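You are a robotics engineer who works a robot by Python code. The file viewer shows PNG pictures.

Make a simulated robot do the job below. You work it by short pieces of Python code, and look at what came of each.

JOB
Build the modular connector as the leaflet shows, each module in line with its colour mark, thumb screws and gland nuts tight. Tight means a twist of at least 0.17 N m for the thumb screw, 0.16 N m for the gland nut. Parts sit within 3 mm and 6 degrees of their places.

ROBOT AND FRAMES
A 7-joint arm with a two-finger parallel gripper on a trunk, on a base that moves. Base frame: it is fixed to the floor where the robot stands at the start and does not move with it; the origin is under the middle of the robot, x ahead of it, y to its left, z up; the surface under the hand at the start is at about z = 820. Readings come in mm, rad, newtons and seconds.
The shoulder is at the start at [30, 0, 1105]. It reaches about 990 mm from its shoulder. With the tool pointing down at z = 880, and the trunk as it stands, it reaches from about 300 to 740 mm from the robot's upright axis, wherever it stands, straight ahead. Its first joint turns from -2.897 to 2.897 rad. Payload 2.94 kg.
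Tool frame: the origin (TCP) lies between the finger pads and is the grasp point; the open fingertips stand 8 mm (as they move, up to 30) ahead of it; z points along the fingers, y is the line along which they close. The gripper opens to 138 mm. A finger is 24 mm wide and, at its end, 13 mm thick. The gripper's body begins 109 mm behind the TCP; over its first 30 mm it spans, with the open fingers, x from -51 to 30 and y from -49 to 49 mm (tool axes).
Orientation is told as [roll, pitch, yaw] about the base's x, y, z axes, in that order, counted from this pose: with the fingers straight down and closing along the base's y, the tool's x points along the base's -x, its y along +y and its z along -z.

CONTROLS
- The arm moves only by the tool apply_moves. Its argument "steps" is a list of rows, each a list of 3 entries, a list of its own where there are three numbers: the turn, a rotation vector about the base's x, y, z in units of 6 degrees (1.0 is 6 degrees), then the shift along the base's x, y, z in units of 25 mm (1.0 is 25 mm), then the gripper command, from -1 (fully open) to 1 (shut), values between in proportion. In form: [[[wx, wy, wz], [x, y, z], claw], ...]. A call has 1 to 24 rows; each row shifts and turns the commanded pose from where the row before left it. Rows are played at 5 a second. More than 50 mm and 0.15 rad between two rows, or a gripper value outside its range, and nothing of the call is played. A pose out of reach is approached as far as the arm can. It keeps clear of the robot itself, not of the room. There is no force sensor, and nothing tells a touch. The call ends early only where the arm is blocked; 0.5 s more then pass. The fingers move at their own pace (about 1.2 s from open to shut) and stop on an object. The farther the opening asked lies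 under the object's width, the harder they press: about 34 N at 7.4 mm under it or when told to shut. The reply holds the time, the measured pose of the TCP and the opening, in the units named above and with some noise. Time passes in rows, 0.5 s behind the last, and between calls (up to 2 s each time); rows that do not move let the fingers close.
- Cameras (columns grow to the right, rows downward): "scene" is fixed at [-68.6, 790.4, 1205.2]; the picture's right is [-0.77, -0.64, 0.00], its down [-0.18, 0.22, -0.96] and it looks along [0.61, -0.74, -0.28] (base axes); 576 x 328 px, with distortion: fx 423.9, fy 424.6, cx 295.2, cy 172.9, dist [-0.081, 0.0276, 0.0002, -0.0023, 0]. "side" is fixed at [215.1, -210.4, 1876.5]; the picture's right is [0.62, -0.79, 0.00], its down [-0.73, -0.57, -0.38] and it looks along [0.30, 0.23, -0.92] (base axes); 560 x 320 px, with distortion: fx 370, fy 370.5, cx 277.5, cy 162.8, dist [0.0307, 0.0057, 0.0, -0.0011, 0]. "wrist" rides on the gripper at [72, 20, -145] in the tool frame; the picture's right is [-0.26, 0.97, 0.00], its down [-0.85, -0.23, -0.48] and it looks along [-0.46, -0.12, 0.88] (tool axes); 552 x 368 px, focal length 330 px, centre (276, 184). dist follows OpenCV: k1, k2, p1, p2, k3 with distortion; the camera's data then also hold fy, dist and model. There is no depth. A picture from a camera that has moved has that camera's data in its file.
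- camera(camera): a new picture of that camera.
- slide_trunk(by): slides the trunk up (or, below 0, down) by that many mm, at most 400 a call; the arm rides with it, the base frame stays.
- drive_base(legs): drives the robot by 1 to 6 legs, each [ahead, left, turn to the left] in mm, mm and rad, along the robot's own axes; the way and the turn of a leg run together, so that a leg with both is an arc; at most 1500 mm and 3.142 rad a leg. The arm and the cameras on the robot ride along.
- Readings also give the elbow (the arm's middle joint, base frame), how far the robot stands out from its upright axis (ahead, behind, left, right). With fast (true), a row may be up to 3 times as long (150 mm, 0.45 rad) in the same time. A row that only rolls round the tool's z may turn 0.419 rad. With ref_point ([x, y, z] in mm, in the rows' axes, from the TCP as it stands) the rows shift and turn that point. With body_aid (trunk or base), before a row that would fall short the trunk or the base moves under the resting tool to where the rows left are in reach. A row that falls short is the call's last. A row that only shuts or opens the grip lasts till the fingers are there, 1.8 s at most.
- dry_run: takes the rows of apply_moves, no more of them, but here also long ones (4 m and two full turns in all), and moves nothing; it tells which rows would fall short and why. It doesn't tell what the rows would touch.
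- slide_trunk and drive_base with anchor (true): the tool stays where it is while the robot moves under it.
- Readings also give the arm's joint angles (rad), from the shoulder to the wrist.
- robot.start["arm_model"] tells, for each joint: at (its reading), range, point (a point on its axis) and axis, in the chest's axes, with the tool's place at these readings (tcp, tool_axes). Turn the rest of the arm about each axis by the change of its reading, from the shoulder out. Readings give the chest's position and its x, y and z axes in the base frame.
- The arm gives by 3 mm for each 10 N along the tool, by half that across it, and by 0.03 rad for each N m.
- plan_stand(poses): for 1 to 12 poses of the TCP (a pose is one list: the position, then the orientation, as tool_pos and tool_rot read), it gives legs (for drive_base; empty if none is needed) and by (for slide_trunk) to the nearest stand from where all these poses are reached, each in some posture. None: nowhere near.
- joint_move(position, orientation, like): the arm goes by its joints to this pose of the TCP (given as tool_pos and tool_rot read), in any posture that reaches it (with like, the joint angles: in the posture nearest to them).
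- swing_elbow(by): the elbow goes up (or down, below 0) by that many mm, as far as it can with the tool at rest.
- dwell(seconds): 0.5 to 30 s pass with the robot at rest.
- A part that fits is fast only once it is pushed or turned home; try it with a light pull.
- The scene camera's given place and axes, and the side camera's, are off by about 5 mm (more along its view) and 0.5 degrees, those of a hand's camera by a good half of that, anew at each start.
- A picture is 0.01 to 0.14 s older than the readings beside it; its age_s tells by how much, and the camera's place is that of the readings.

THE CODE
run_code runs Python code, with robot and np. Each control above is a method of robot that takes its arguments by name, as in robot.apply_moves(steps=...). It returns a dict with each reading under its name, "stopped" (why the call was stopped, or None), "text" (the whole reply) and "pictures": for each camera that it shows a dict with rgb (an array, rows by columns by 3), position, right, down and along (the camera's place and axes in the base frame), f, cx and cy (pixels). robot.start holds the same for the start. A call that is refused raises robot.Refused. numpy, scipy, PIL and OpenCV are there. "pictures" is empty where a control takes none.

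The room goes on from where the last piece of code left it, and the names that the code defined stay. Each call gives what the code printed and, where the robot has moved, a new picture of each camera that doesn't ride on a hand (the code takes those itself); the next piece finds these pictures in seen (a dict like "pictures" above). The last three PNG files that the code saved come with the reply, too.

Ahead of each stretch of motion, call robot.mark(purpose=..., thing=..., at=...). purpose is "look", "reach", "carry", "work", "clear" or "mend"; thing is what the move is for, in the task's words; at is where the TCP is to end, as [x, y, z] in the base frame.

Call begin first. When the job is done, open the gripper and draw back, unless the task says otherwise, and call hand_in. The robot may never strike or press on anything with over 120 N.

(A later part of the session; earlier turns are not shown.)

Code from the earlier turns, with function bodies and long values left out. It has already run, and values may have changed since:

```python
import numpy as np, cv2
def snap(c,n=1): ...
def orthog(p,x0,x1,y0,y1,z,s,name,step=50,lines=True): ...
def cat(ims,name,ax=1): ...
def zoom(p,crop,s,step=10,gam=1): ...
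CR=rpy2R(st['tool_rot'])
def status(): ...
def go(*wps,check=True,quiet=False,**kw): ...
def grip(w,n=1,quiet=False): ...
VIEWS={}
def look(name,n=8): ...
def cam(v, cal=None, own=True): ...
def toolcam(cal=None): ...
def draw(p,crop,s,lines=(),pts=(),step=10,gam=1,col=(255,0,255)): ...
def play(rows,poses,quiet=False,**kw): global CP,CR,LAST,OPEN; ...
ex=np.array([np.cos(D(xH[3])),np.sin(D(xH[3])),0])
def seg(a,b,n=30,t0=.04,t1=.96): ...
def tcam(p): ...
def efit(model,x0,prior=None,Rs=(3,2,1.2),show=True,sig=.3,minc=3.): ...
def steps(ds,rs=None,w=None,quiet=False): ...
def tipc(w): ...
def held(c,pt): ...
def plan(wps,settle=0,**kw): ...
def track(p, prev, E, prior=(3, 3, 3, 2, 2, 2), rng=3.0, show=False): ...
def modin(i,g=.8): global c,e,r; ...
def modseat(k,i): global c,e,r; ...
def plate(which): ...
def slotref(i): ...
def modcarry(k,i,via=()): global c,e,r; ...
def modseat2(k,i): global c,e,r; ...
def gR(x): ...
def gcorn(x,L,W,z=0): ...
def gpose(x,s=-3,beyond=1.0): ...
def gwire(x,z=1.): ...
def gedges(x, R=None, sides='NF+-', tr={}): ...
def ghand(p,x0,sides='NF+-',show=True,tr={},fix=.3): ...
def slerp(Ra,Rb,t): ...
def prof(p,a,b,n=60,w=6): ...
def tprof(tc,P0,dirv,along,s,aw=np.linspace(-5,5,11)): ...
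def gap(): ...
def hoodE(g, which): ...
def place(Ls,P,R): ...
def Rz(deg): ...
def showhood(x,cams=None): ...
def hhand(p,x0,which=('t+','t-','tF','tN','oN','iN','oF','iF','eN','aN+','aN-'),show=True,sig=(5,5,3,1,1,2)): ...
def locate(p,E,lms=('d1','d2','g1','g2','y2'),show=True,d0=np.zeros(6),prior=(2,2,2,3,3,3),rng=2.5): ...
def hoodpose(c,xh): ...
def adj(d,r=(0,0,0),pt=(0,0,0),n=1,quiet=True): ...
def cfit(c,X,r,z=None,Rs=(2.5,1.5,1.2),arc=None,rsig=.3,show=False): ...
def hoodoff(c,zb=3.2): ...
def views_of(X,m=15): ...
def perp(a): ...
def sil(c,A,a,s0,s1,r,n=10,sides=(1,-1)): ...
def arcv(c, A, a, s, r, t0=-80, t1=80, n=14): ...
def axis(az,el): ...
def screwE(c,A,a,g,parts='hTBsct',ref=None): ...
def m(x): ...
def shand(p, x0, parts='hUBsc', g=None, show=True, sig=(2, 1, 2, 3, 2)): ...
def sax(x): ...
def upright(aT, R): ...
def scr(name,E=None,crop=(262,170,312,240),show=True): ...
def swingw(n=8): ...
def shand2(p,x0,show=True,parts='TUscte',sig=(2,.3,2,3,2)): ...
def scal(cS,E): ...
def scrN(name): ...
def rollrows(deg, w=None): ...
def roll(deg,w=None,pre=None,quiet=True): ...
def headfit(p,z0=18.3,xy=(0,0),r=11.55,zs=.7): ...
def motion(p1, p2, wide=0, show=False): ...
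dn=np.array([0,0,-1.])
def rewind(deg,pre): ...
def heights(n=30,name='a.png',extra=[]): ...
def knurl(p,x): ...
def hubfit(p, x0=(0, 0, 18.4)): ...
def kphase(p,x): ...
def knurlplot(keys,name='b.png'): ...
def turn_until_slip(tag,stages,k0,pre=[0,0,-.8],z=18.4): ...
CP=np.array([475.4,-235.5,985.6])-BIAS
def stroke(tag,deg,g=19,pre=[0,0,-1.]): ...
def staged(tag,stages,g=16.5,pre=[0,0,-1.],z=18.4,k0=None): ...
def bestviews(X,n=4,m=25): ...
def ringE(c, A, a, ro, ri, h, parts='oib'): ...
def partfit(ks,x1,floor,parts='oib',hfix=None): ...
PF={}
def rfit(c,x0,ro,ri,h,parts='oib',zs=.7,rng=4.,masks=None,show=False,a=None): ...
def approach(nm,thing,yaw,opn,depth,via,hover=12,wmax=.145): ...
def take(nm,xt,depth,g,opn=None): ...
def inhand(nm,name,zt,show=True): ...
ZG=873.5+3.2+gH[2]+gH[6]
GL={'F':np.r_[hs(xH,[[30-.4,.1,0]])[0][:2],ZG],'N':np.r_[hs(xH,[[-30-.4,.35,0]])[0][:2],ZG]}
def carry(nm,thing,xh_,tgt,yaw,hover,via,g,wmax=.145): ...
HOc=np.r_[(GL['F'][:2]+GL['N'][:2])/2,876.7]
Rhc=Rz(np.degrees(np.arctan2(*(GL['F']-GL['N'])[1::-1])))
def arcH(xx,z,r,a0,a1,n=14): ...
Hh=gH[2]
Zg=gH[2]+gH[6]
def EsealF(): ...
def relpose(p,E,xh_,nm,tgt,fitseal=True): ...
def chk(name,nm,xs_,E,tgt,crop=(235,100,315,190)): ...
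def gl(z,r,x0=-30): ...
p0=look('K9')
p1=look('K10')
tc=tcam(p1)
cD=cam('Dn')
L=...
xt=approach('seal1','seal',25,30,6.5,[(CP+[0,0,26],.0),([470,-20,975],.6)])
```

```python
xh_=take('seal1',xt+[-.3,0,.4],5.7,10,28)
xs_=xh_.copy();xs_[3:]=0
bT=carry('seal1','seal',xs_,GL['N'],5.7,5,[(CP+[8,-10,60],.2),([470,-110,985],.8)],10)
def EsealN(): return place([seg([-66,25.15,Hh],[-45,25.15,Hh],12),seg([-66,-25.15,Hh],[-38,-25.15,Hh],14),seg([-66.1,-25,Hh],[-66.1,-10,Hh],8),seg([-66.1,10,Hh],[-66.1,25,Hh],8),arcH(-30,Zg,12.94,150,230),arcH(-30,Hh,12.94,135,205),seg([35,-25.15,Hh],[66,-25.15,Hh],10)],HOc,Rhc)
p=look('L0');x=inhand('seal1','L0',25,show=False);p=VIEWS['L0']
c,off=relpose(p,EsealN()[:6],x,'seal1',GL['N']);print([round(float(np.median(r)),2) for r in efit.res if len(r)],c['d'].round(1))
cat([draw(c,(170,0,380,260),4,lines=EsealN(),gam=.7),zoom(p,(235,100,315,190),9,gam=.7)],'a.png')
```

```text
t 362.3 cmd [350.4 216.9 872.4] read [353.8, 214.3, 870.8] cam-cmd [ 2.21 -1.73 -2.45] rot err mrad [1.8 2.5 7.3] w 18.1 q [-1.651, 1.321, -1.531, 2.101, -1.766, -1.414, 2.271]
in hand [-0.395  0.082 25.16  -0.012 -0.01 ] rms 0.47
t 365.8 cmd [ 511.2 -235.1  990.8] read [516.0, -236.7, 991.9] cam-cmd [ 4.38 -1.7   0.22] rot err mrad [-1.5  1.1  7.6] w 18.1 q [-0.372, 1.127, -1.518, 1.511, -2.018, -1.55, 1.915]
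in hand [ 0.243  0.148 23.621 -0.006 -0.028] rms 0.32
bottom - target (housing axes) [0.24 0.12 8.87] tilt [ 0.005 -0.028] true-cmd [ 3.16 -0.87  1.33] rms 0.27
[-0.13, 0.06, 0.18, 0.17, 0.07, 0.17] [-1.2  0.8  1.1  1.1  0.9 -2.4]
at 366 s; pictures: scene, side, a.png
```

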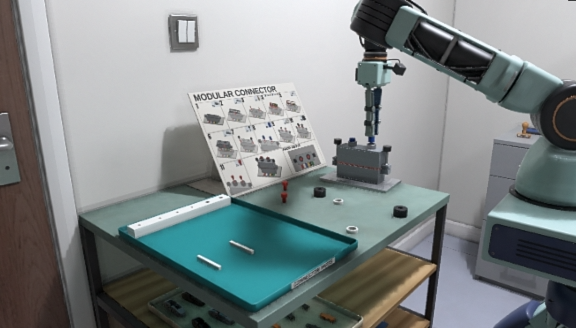

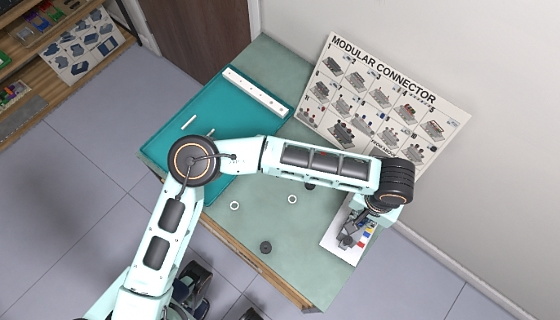

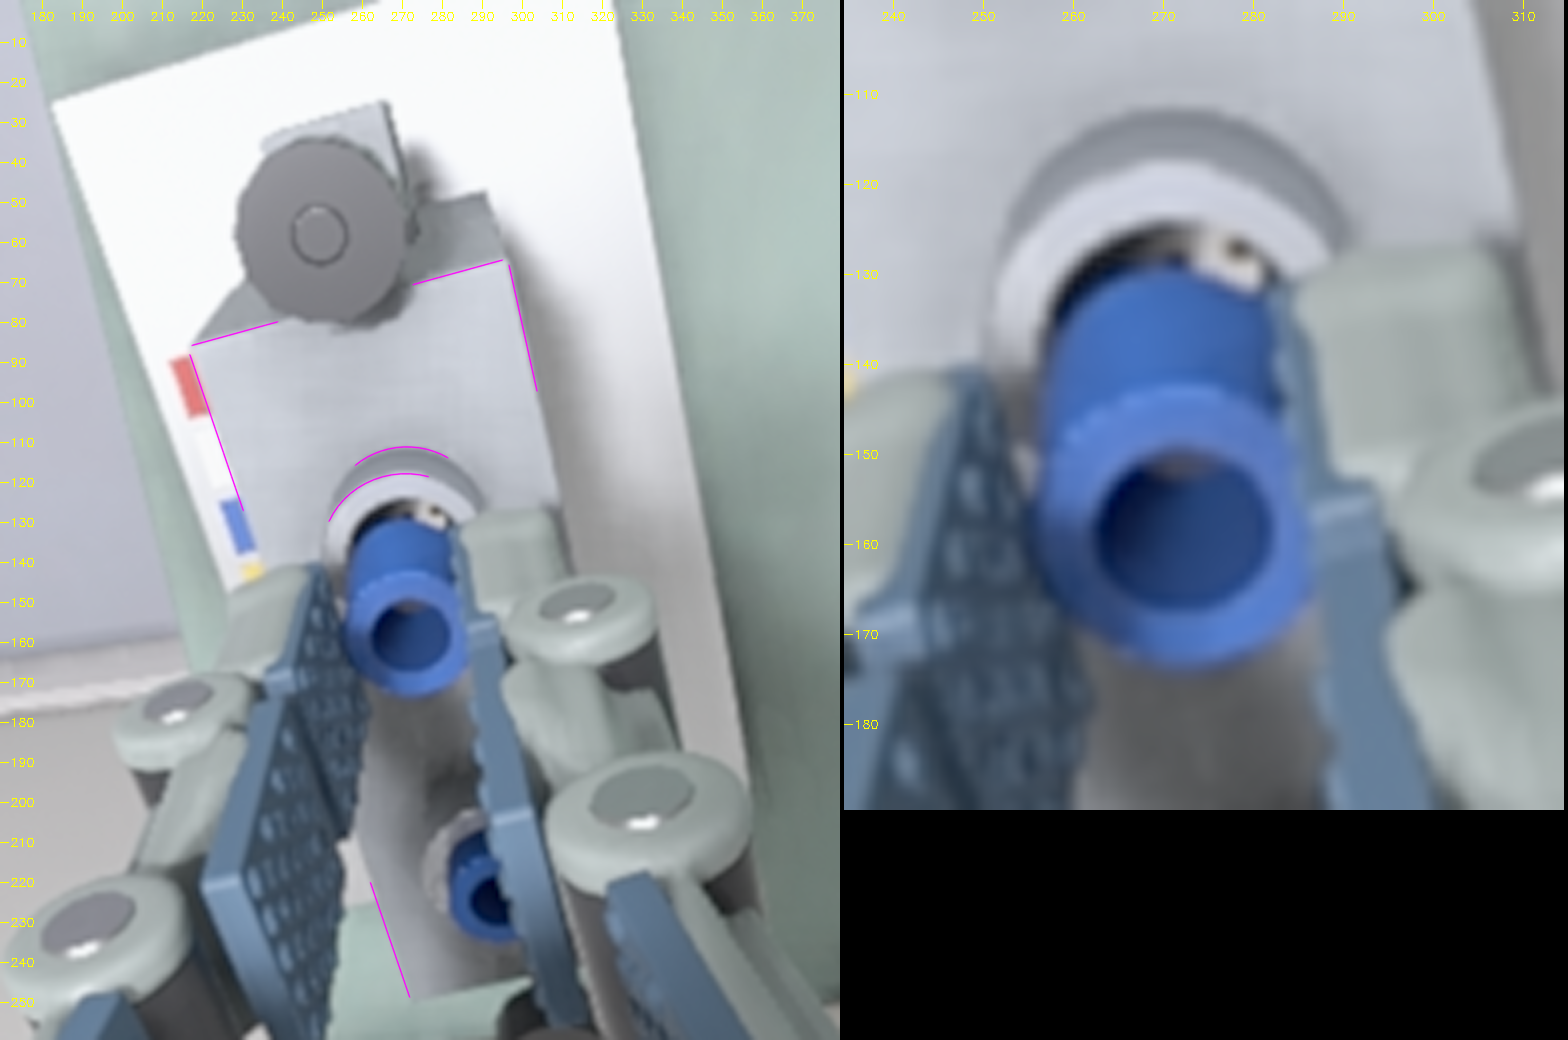

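```python
Cc=np.array(toolcam()['position'])
def rez(x,z):
    y=x.copy();y[:3]=Cc+(x[:3]-Cc)*(z-Cc[2])/(x[2]-Cc[2]);return y
xs_=rez(x,25.1);print(xs_)
steps([(-0.75*ex+[0,0,-6.])/3]*3,quiet=True)
EsN=EsealN()[:6]
c,off=chk('L1','seal1',xs_,EsN,GL['N'])
```

```text
[-0.38759452 -0.043047   25.1        -0.00644444 -0.02767525]
bottom - target (housing axes) [-0.89 -0.07  0.22] tilt [ 0.004 -0.029] true-cmd [ 2.17 -0.9   0.16] rms 0.26
at 367 s; pictures: scene, side, a.png
```

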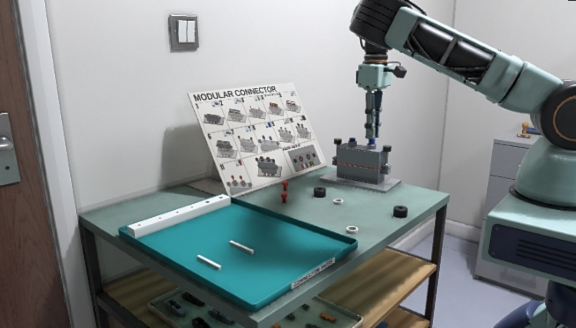

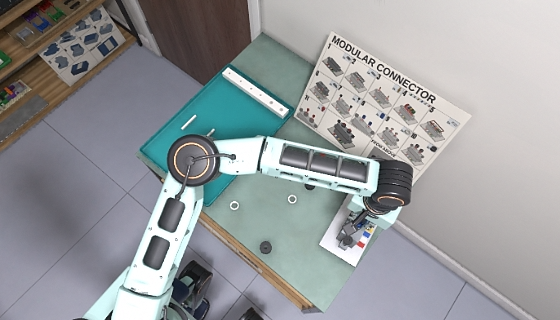

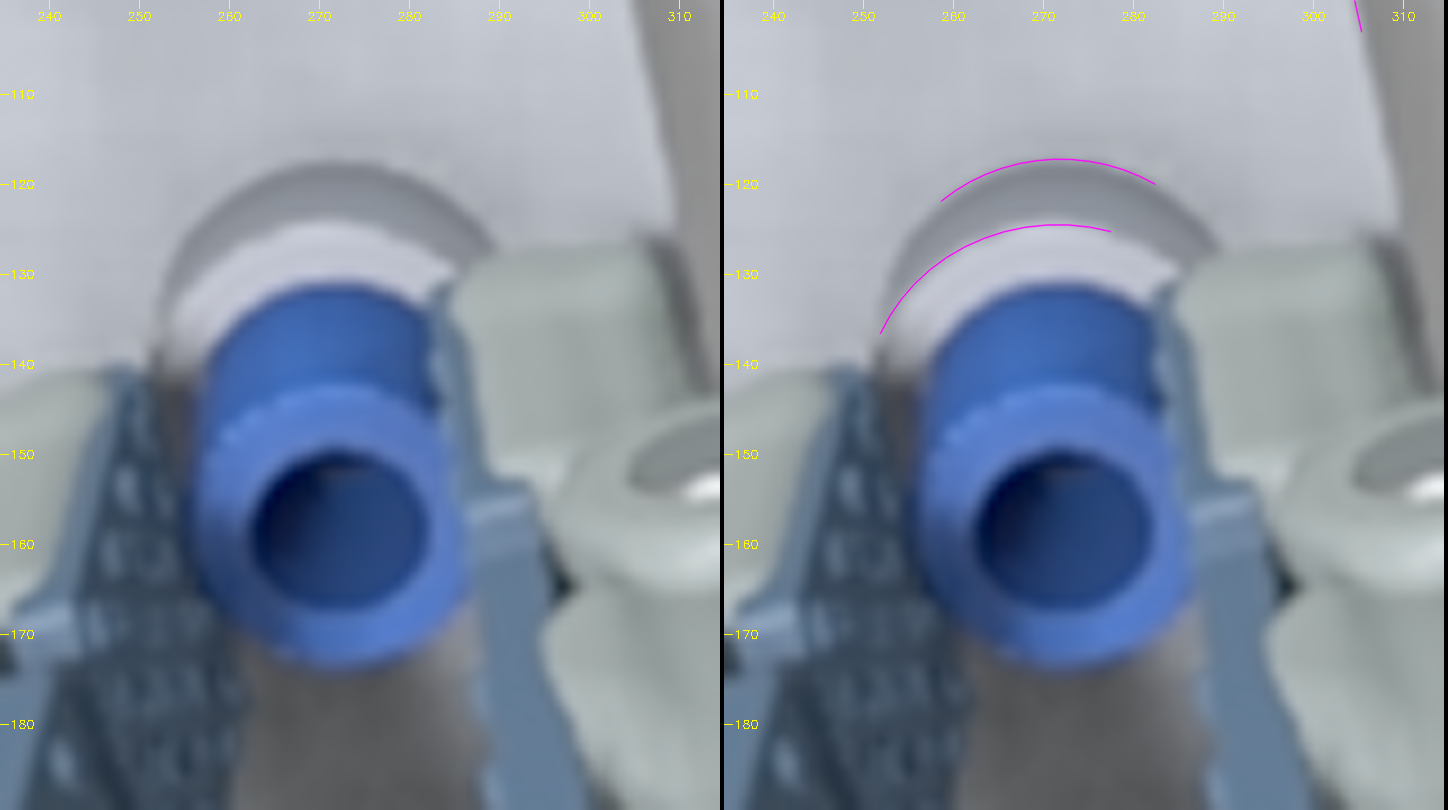

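```python
robot.mark(purpose='work',thing='seal',at=[float(v) for v in CP+[0,0,-12]])
steps([0.4*ex+[0,0,-3],[0,0,-4],[0,0,-3.5],[0,0,-2.5]],quiet=True)
c,off=chk('L2','seal1',xs_,EsN,GL['N']);status()
print('fingertips above gland',c['tp'][2]-31-ZG)
```

```text
bottom - target (housing axes) [ -0.65  -0.06 -11.27] tilt [ 0.005 -0.029] true-cmd [ 1.95 -0.9   1.67] rms 0.25
t 367.8 cmd [ 510.9 -235.1  971.8] read [514.1, -237.8, 971.8] cam-cmd [ 2.72 -1.53  0.58] rot err mrad [-2.7 -0.9  7.8] w 18.1 q [-0.377, 1.148, -1.499, 1.541, -1.997, -1.515, 1.901]
fingertips above gland 4.125945480305177
at 368 s; pictures: scene, side, a.png
```

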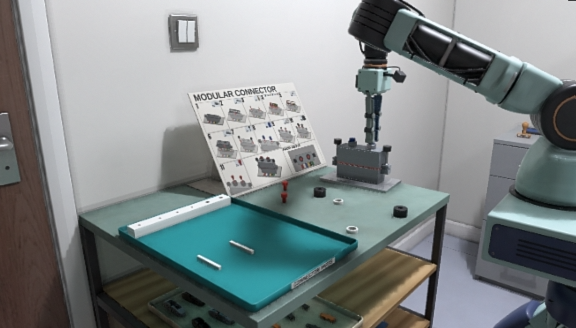

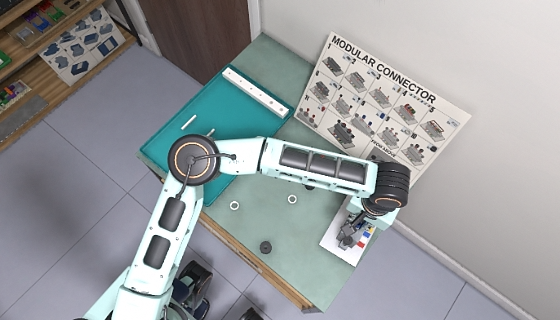

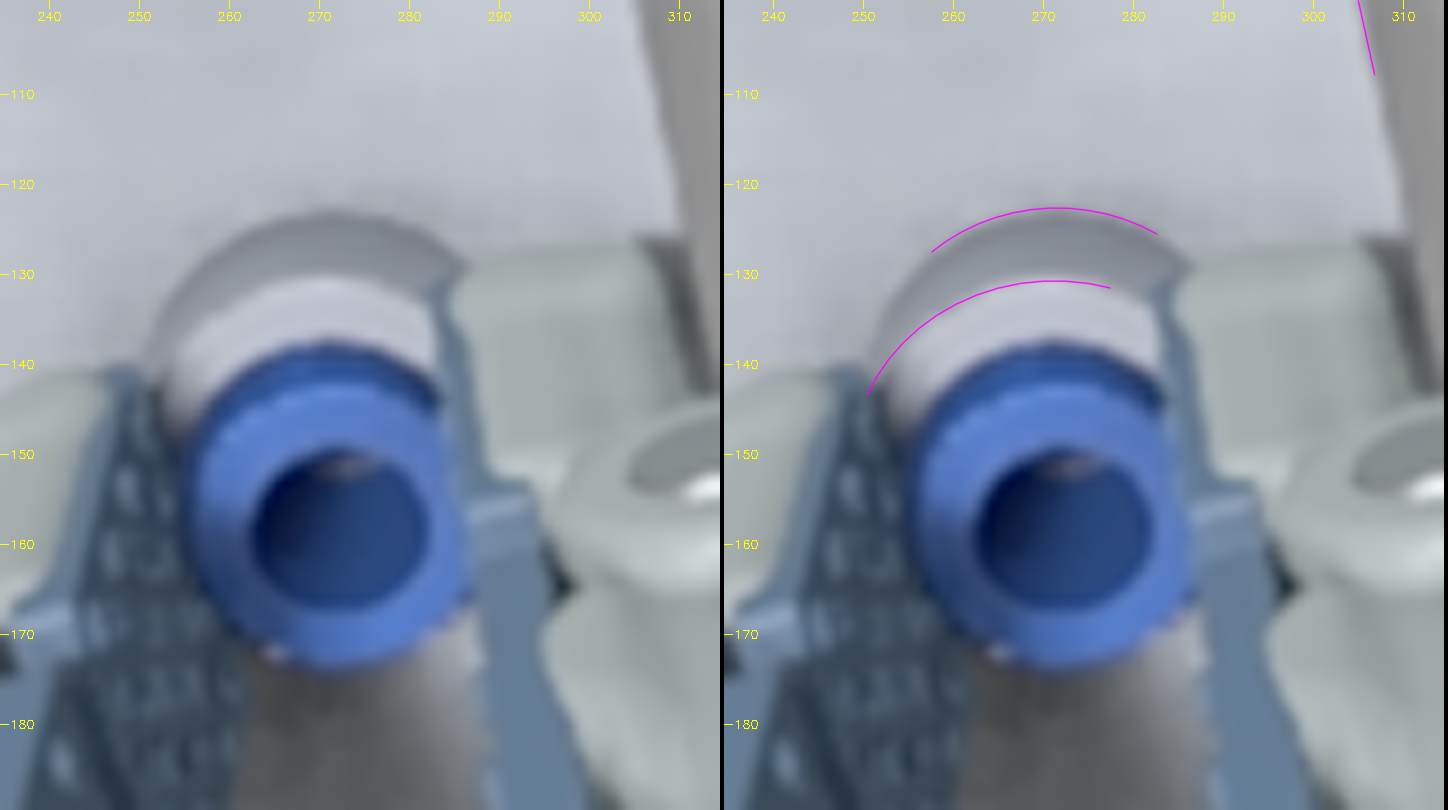

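```python
import inspect
status()
print(PF)
```

```text
t 367.8 cmd [ 510.9 -235.1  971.8] read [514.1, -237.8, 971.8] cam-cmd [ 2.72 -1.53  0.58] rot err mrad [-2.7 -0.9  7.8] w 18.1 q [-0.377, 1.148, -1.499, 1.541, -1.997, -1.515, 1.901]
{'seal1': array([354.682277  , 214.92529337, 845.83127396,   8.92764725,   5.20763064,  21.29541165]), 'seal2': array([681.59188373,  30.4836665 , 841.62565926,   8.92470927,   5.28530156,  21.09359473]), 'wash1': array([376.14069975,  73.37234511, 827.61064962,  12.39011179,   9.09286097,   7.1241584 ]), 'wash2': array([493.        , -48.5       , 827.68332817,  12.53717419,   9.24615661,   7.16744735]), 'nut1': array([336.55197518, -75.54565748, 839.86406985,  15.92803345,   5.10435827,  19.44634342]), 'nut2': array([565.01883149, -61.7200339 , 839.85474344,  15.95784891,   5.32278933,  19.43552924]), 'plug1': array([603.14157984,  36.09046257, 844.16668995,   8.25551081,  -0.        ,   8.80576254]), 'plug2': array([664.85556085, -37.11803712, 842.77001053,   8.30667616,  -0.        ,   8.53227757])}
at 368 s; pictures: none, as the robot has not moved
```

```python
p=look('sealN_end')
cat([zoom(p,(200,80,360,230),6,gam=.7)],'a.png')
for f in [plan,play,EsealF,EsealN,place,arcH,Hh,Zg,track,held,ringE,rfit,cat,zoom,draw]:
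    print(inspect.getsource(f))
print(list(VIEWS.keys())[-30:])
```

```text
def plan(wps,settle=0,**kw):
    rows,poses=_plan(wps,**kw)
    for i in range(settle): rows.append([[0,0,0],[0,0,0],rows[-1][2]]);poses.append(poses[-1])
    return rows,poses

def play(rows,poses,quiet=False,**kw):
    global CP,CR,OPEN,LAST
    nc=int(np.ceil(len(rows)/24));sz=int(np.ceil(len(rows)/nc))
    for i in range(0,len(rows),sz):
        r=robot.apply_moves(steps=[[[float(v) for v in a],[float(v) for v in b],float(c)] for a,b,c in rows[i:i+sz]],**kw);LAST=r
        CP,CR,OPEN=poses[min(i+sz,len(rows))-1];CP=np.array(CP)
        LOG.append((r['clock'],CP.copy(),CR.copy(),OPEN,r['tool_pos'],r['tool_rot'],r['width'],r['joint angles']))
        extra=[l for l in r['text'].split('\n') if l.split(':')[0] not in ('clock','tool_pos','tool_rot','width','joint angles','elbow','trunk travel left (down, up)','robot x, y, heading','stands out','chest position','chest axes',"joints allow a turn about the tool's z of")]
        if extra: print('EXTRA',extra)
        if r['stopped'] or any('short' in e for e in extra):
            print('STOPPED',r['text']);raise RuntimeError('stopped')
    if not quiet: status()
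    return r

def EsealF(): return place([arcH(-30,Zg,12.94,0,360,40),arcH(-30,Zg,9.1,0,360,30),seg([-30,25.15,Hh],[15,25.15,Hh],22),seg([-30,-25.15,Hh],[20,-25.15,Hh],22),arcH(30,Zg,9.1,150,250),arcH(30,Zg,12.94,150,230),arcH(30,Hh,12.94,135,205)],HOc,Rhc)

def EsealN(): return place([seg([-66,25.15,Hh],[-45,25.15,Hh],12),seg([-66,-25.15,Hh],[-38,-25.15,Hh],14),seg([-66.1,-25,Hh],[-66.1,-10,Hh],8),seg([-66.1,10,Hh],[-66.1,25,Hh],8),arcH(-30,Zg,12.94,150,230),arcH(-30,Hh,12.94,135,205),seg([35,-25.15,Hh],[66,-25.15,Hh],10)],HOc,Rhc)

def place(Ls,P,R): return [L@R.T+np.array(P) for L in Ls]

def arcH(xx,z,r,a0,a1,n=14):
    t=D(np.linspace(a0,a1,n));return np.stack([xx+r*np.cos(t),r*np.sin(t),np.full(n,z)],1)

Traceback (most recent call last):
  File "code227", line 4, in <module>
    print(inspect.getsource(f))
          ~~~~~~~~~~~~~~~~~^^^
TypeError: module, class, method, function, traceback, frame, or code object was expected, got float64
at 368 s; pictures: a.png
```

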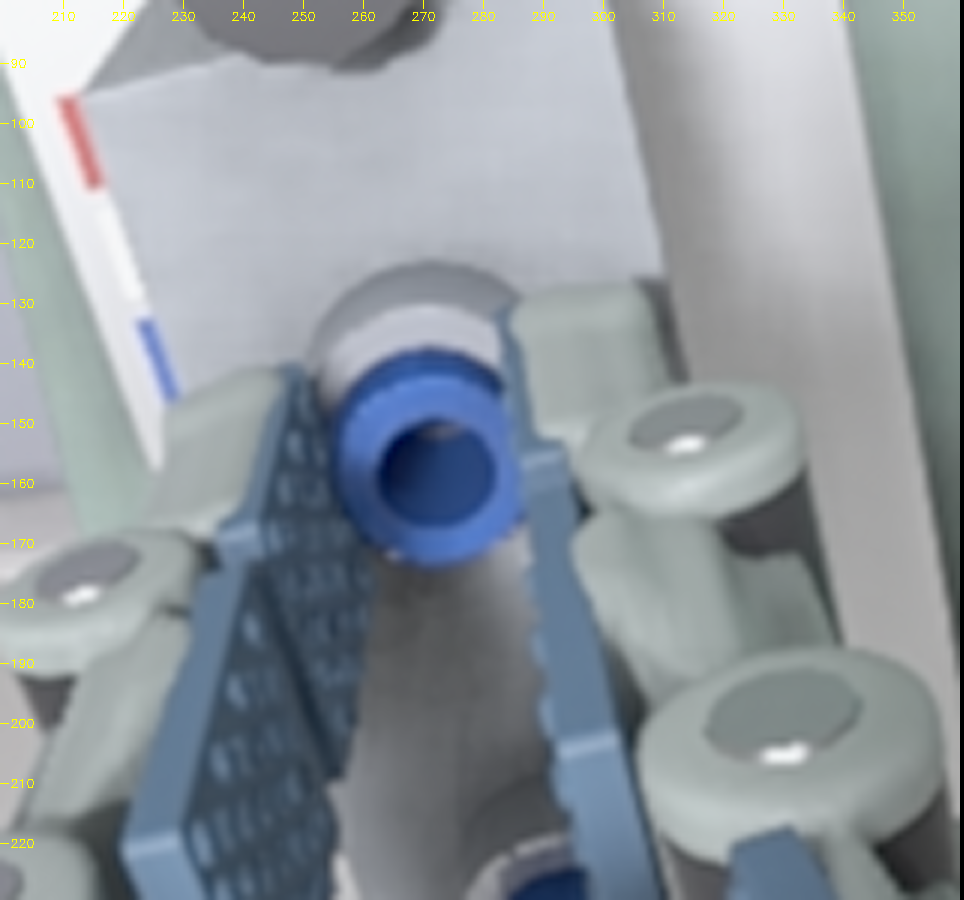

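```python
robot.mark(purpose='clear',thing='seal',at=[float(v) for v in CP+[0,0,26]])
grip(32,quiet=True)
go((CP+[0,0,26],CR,36),settle=1)
p=look('sealN_up')
cat([zoom(p,(200,60,360,230),6,gam=.7)],'a.png')
```

```text
t 369.1 cmd [ 510.9 -235.1  997.8] read [513.7, -238.4, 997.3] cam-cmd [ 3.93 -3.31 -1.03] rot err mrad [-1.6 -1.   7.1] w 35.9 q [-0.374, 1.117, -1.522, 1.51, -2.028, -1.552, 1.916]
at 369 s; pictures: scene, side, a.png
```

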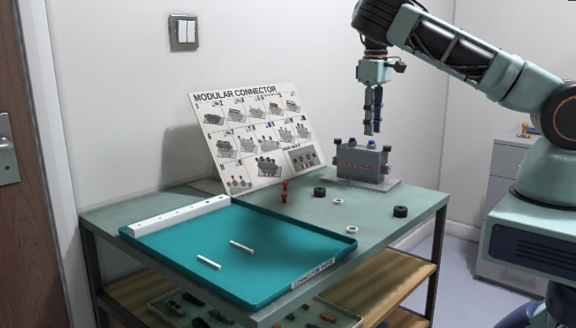

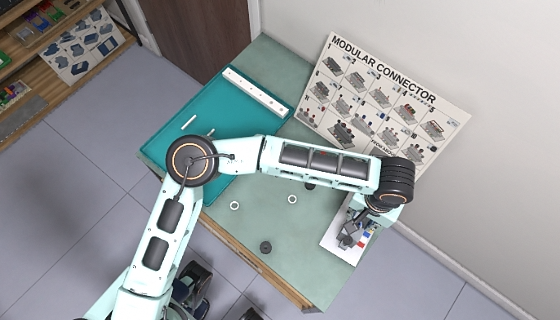

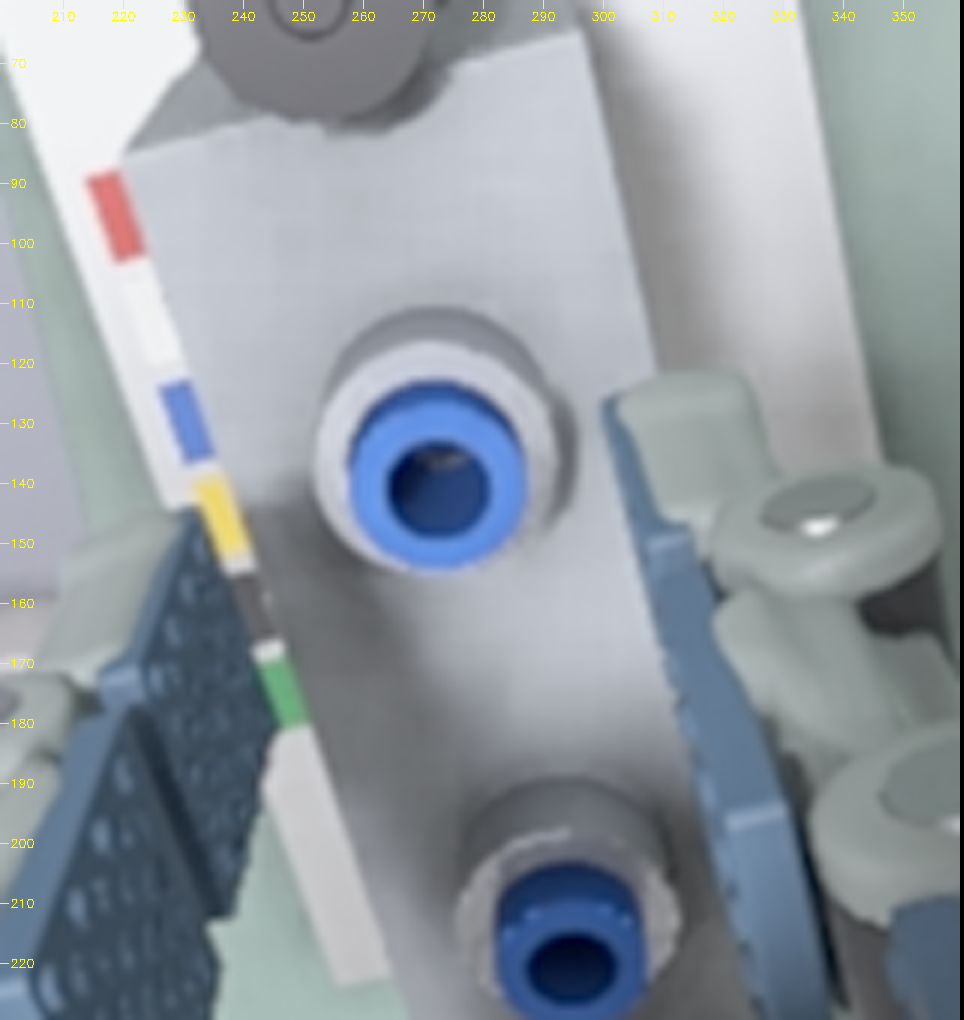

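```python
print([k for k in VIEWS][-60:])
p=VIEWS['sealN_up']
EH=place([arcH(-30,Zg,12.94,100,300,24),arcH(-30,Hh,12.94,135,215),seg([-66,25.15,Hh],[-25,25.15,Hh],16),seg([-66,-25.15,Hh],[-30,-25.15,Hh],14),seg([-66.1,-25,Hh],[-66.1,-10,Hh],8),seg([-66.1,10,Hh],[-66.1,25,Hh],8),arcH(30,Zg,12.94,100,260,20),arcH(30,Hh,12.94,135,215),seg([15,25.15,Hh],[50,25.15,Hh],10)],HOc,Rhc)
c=track(p,None,EH,prior=(3,3,2,4,4,4),show=True)
Ls=list(EH)
for k in 'NF':
    x0=np.array(GL[k],float)+[0,0,8]
    x=efit(lambda z:[(c,L) for L in ringE(c,np.r_[x0[:2],z[0]],dn,8.92,5.25,8,'oi')],[x0[2]],None,Rs=(2,1.5,1.2))
    Ls+=ringE(c,np.r_[x0[:2],x[0]],dn,8.92,5.25,x[0]-ZG,'oib')
S=snap('scene',30);VIEWS['S9']=S
cat([draw(c,(220,70,340,250),5,lines=Ls,gam=.7),zoom(S,(325,125,400,190),12,gam=.8)],'a.png')
cat([zoom(S,(215,135,335,200),14,gam=1)],'b.png')
```

```text
['T4a', 'T4_0', 'T4_1', 'T4_2', 'T4_3', 'T4_4', 'T4x0', 'T5a', 'T5_0', 'T5_1', 'T5_2', 'T5_3', 'T5x0', 'T5c', 'T6a', 'T6b', 'T6c', 'B1', 'U0', 'U1o', 'U1a', 'U1b', 'U1c', 'U2a', 'U2b', 'U2c', 'U3a', 'U3b', 'U3c', 'U4a', 'U40', 'U41', 'U4c', 'U5a', 'U50', 'U51', 'U5s', 'U5t', 'U5c', 'seal2A', 'seal2G', 'K0', 'K1', 'K2', 'K3', 'K3b', 'K4', 'K5', 'K6', 'K7', 'K8', 'K9', 'K10', 'seal1A', 'seal1G', 'L0', 'L1', 'L2', 'sealN_end', 'sealN_up']
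shift [-1.33  2.21  0.74  0.66  4.25 -1.29] rms 0.38
x [945.78] n 82 rms 0.57 bad edges []
x [947.32] n 80 rms 0.46 bad edges []
at 369 s; pictures: a.png, b.png
```

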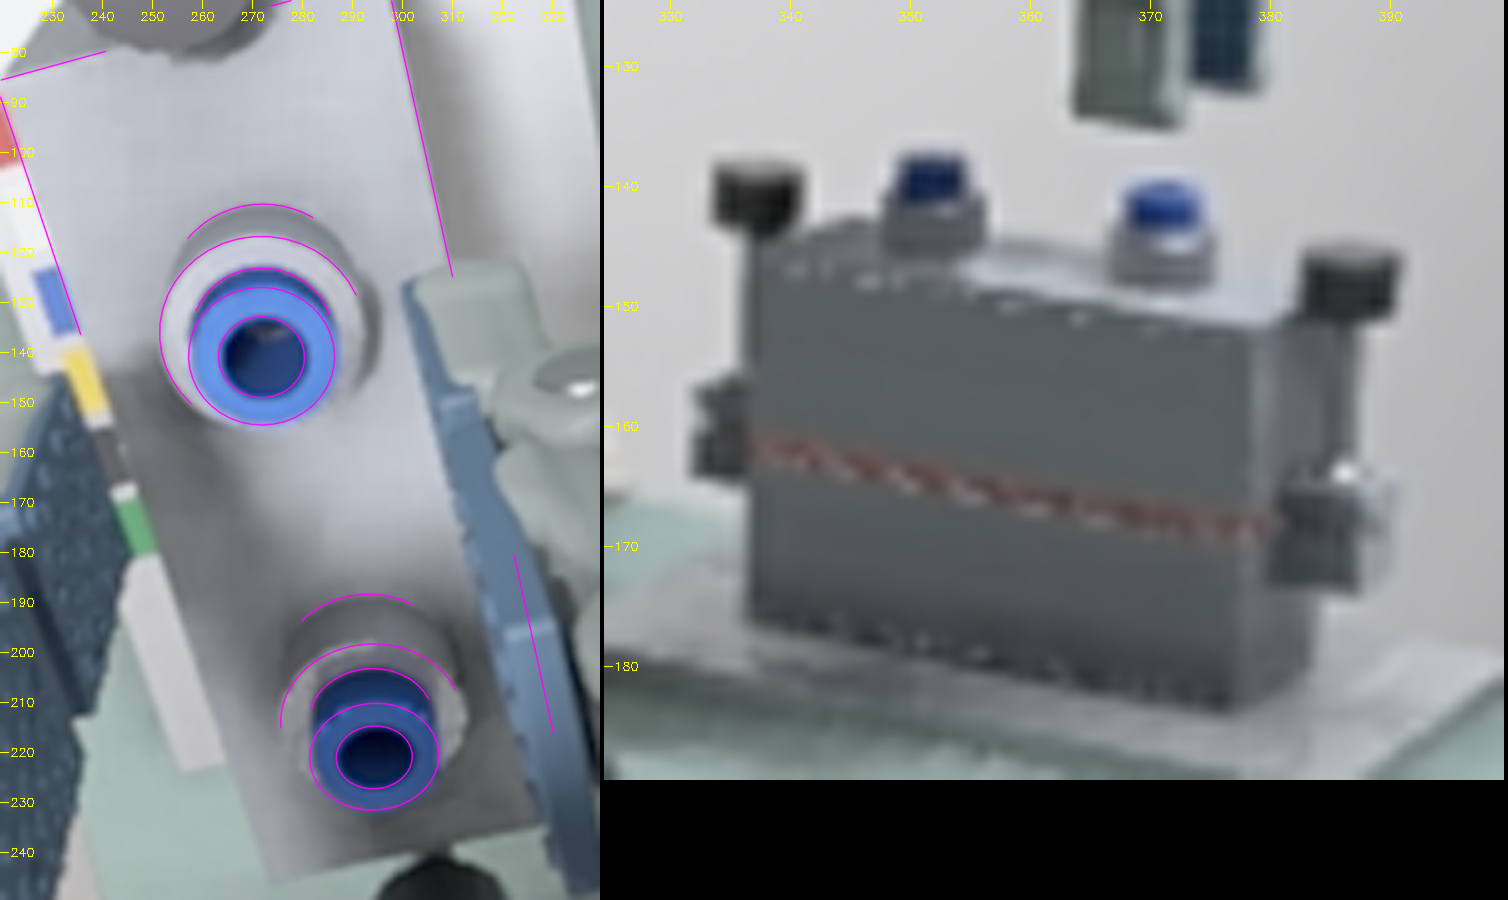

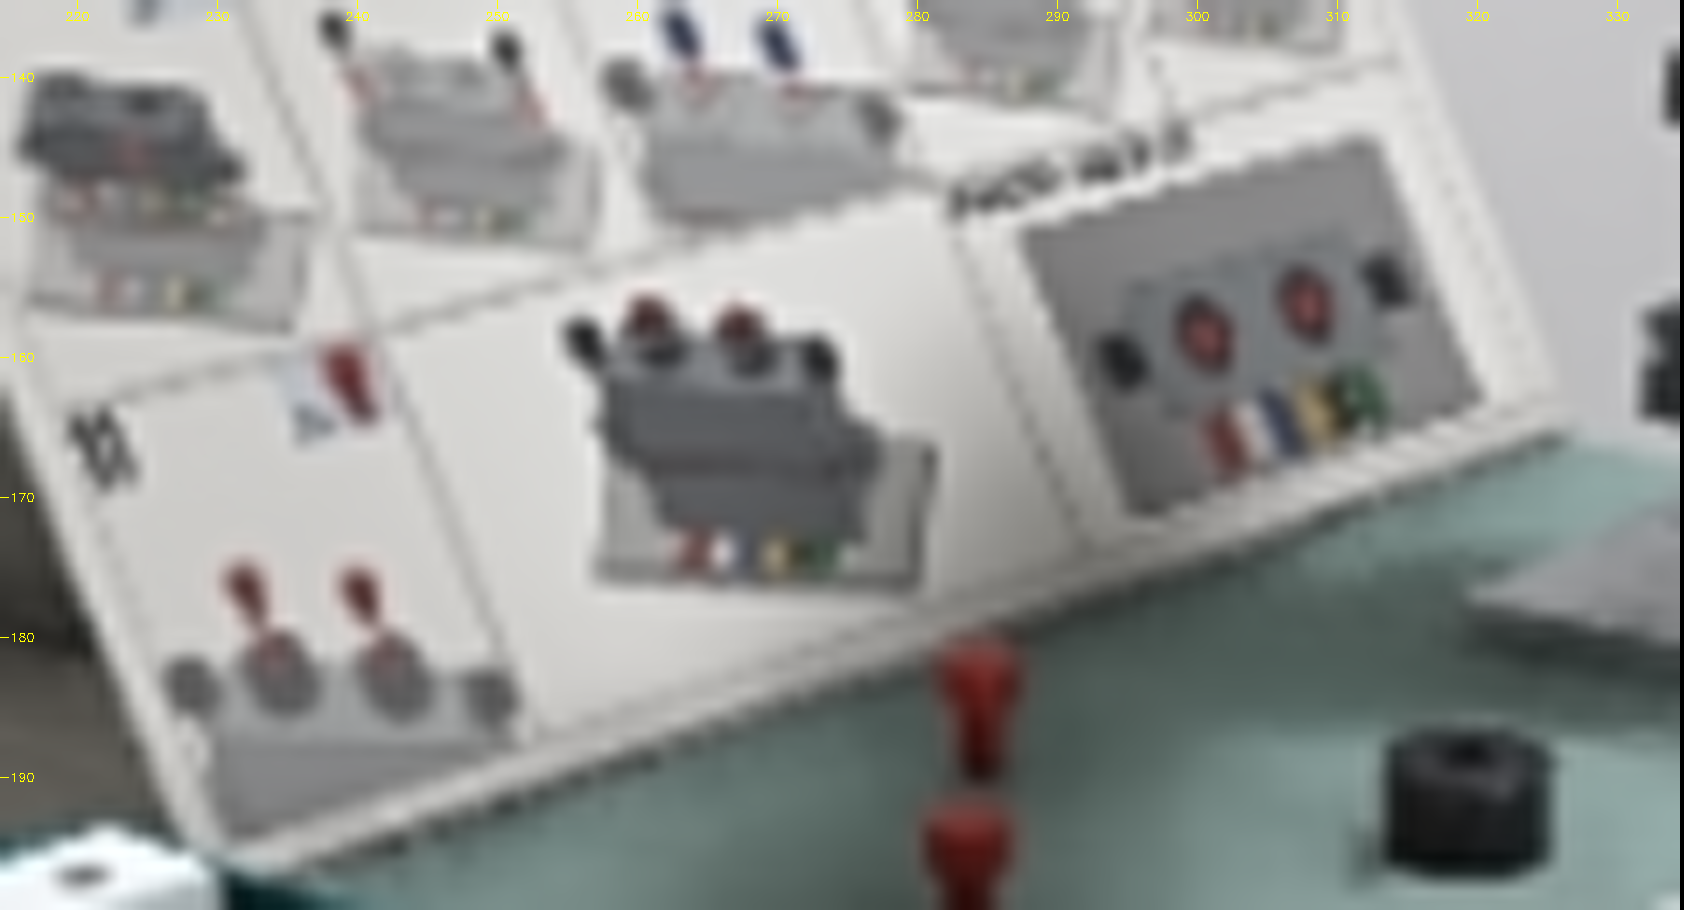

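```python
xt=approach('wash2','washer',5.7,40,5,[((504,-160,995),.5)],hover=10)
print(tipc(25),tipc(40))
```

```text
t 371.1 cmd [490.6 -46.9 869.9] read [497.4, -50.5, 867.5] cam-cmd [ 4.87 -1.76 -3.48] rot err mrad [-2.   0.6  8.5] w 39.9 q [-0.846, 1.272, -1.429, 1.862, -1.824, -1.354, 2.07]
x [494.71 -47.87 827.78] n 93 rms 0.28 bad edges []
in tool [ 0.4   1.48 39.8 ]
31.174354758471704 31.00584810925204
at 371 s; pictures: scene, side, a.png
```

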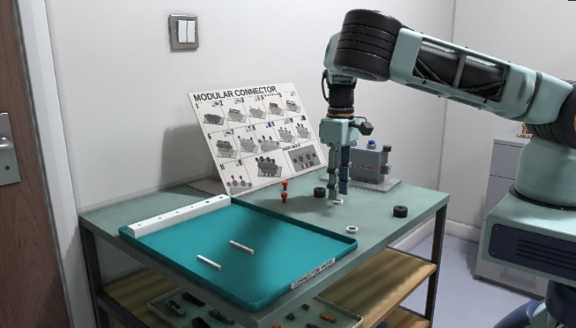

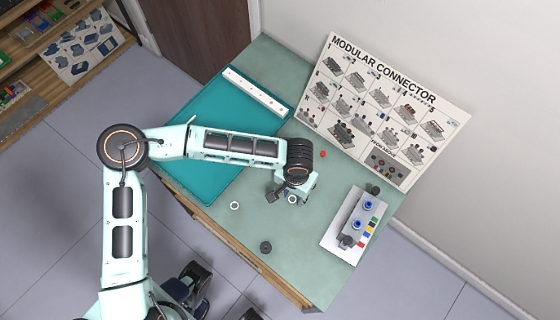

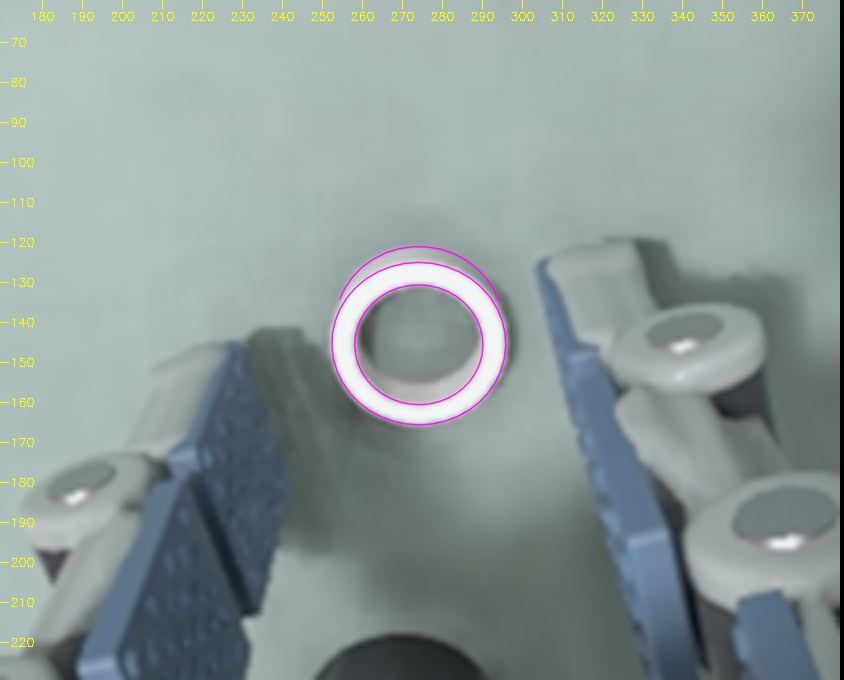

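```python
xw=take('wash2',xt+[0,0,.2],5,17)
```

```text
t 373.3 cmd [490.1 -45.5 856. ] read [493.2, -46.7, 853.7] cam-cmd [ 3.29 -2.18 -1.76] rot err mrad [-2.7  0.8  8.8] w 24.2 q [-0.852, 1.285, -1.407, 1.876, -1.803, -1.332, 2.065]
in hand [-1.876 -0.065 26.92  -0.002  0.005] rms 0.31
at 373 s; pictures: scene, side, a.png
```

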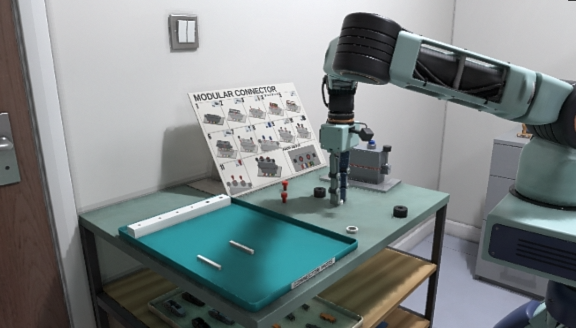

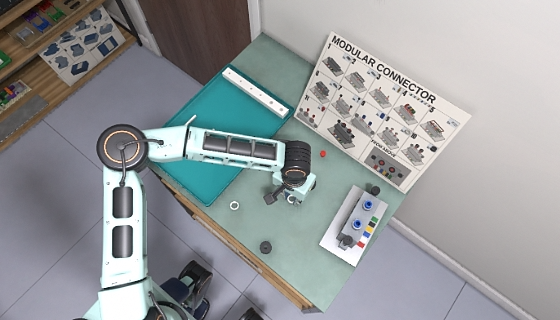

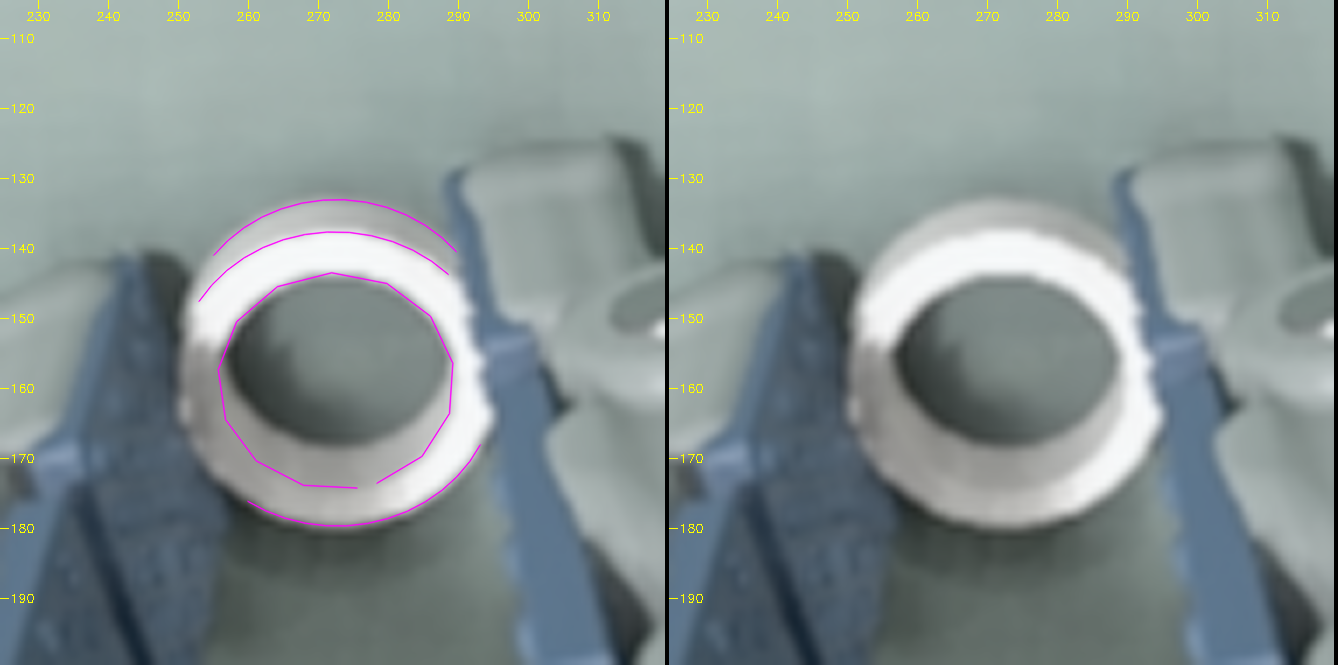

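```python
def EseF(): return place([arcH(-30,Zg,12.94,0,120,16),arcH(-30,Zg,12.94,130,300,22),arcH(-30,Hh,12.94,135,215),seg([-30,25.15,Hh],[15,25.15,Hh],22),seg([-30,-25.15,Hh],[20,-25.15,Hh],22),arcH(30,Zg,12.94,150,230),arcH(30,Hh,12.94,135,205)],HOc,Rhc)
EwF=EseF()
xw0=xw.copy();xw=rez(xw,26.6)
bT=carry('wash2','washer',xw,GL['F'],5.7,14,[((493,-55,915),0),((545,-150,1003),1)],17)
c,off=chk('W0','wash2',xw,EwF,GL['F'],crop=(225,60,325,190))
```

```text
t 375.5 cmd [ 569.6 -229.4  987.1] read [574.0, -233.6, 987.6] cam-cmd [ 0.64 -3.92 -2.14] rot err mrad [-1.   1.5  7.2] w 24.2 q [-0.281, 1.178, -1.464, 1.272, -1.977, -1.588, 2.065]
bottom - target (housing axes) [-0.19 -1.19 15.06] tilt [-0.005  0.006] true-cmd [ 2.54 -2.82  0.07] rms 0.29
at 376 s; pictures: scene, side, a.png
```

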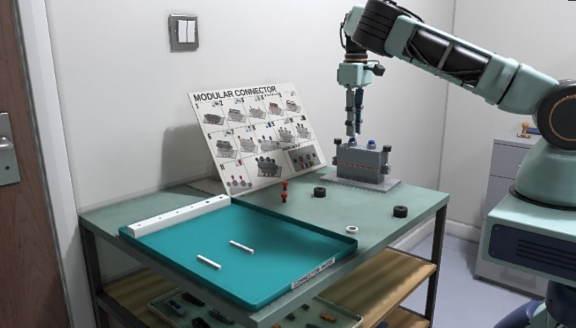

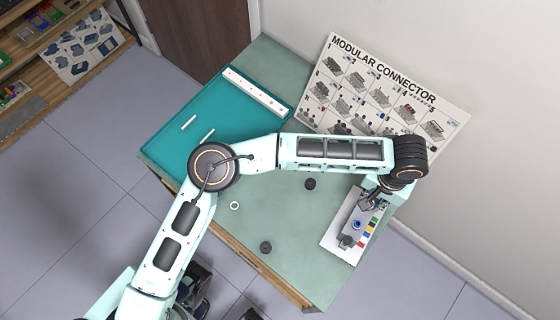

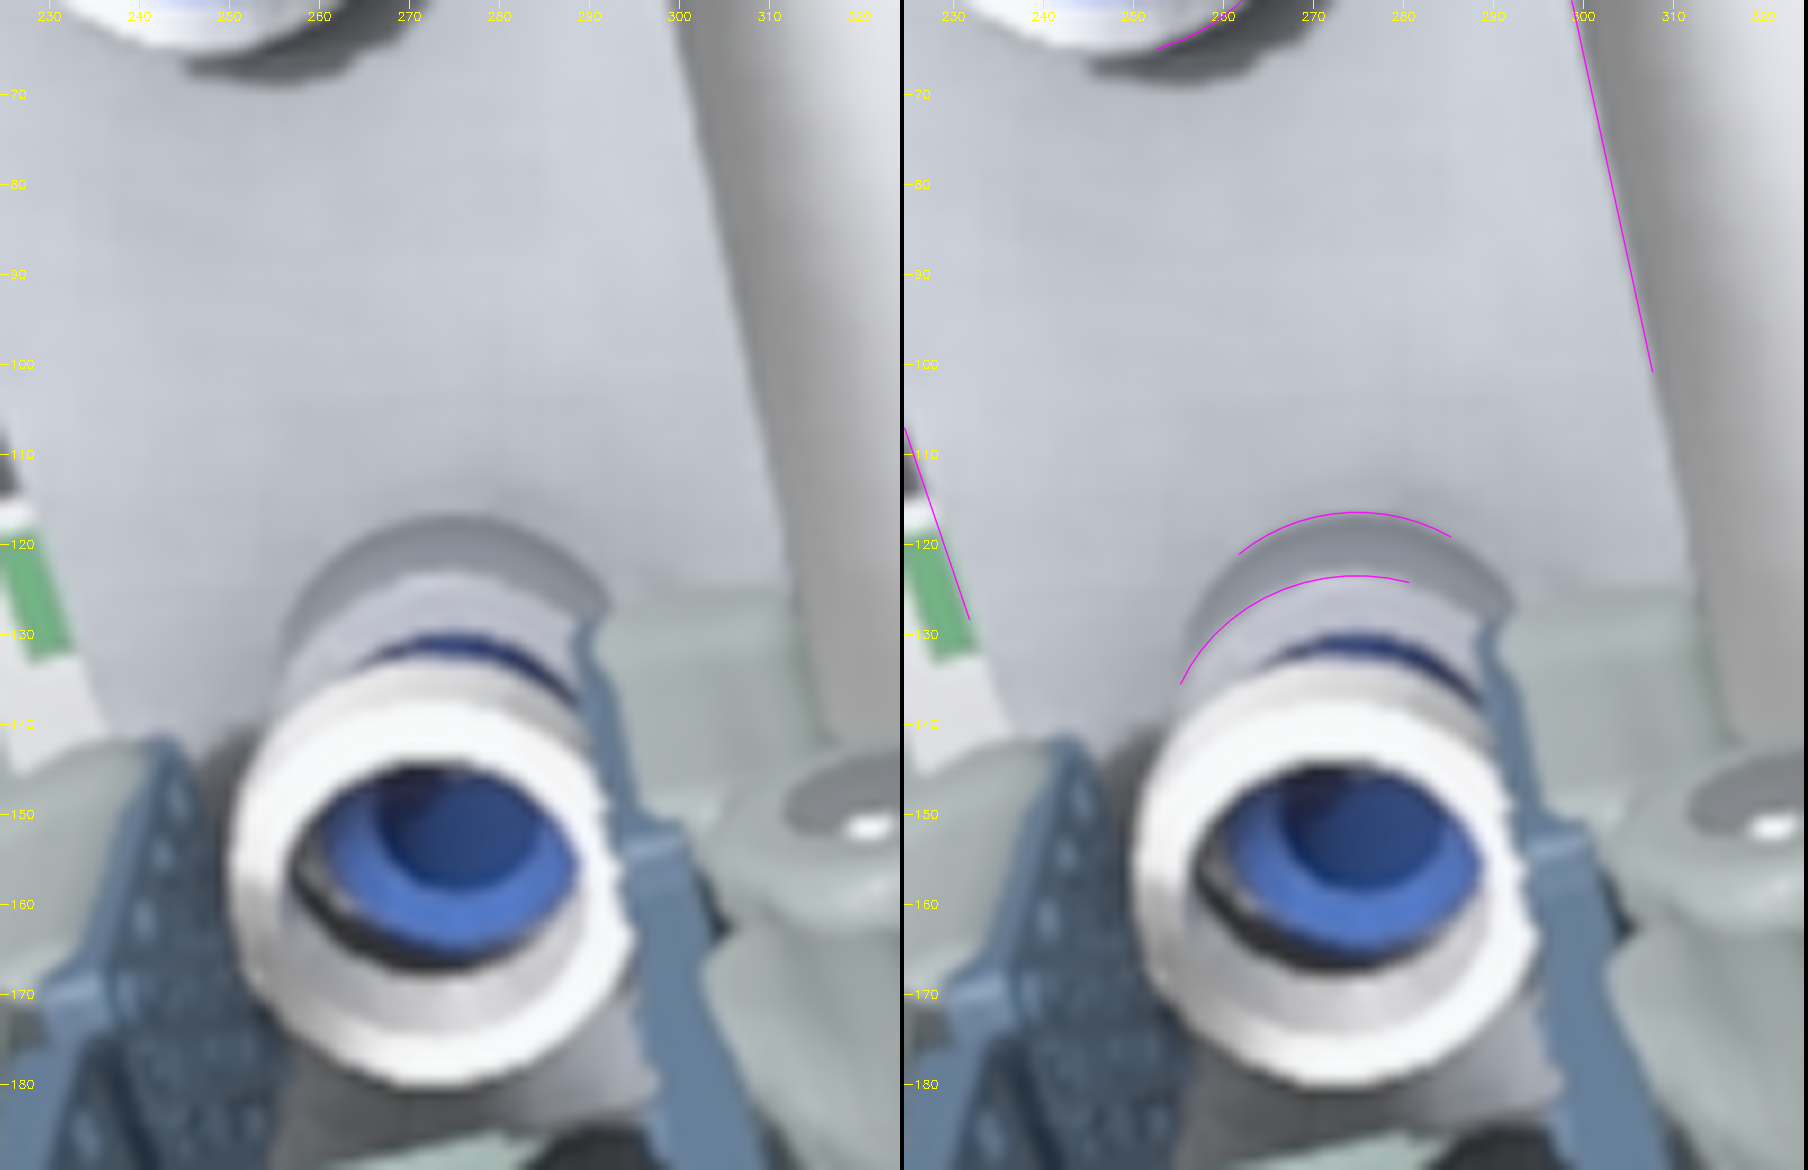

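```python
adj([-off[0],-off[1],9.3-off[2]],n=2)
c,off=chk('W1','wash2',xw,EwF,GL['F'],crop=(235,105,315,190))
x_=inhand('wash2','W1b',26.6,show=False)
```

```text
bottom - target (housing axes) [0.34 1.79 9.84] tilt [-0.004  0.004] true-cmd [ 2.69 -0.95  0.61] rms 0.32
in hand [-2.029 -0.065 27.165 -0.007  0.004] rms 0.27
at 376 s; pictures: scene, side, a.png
```

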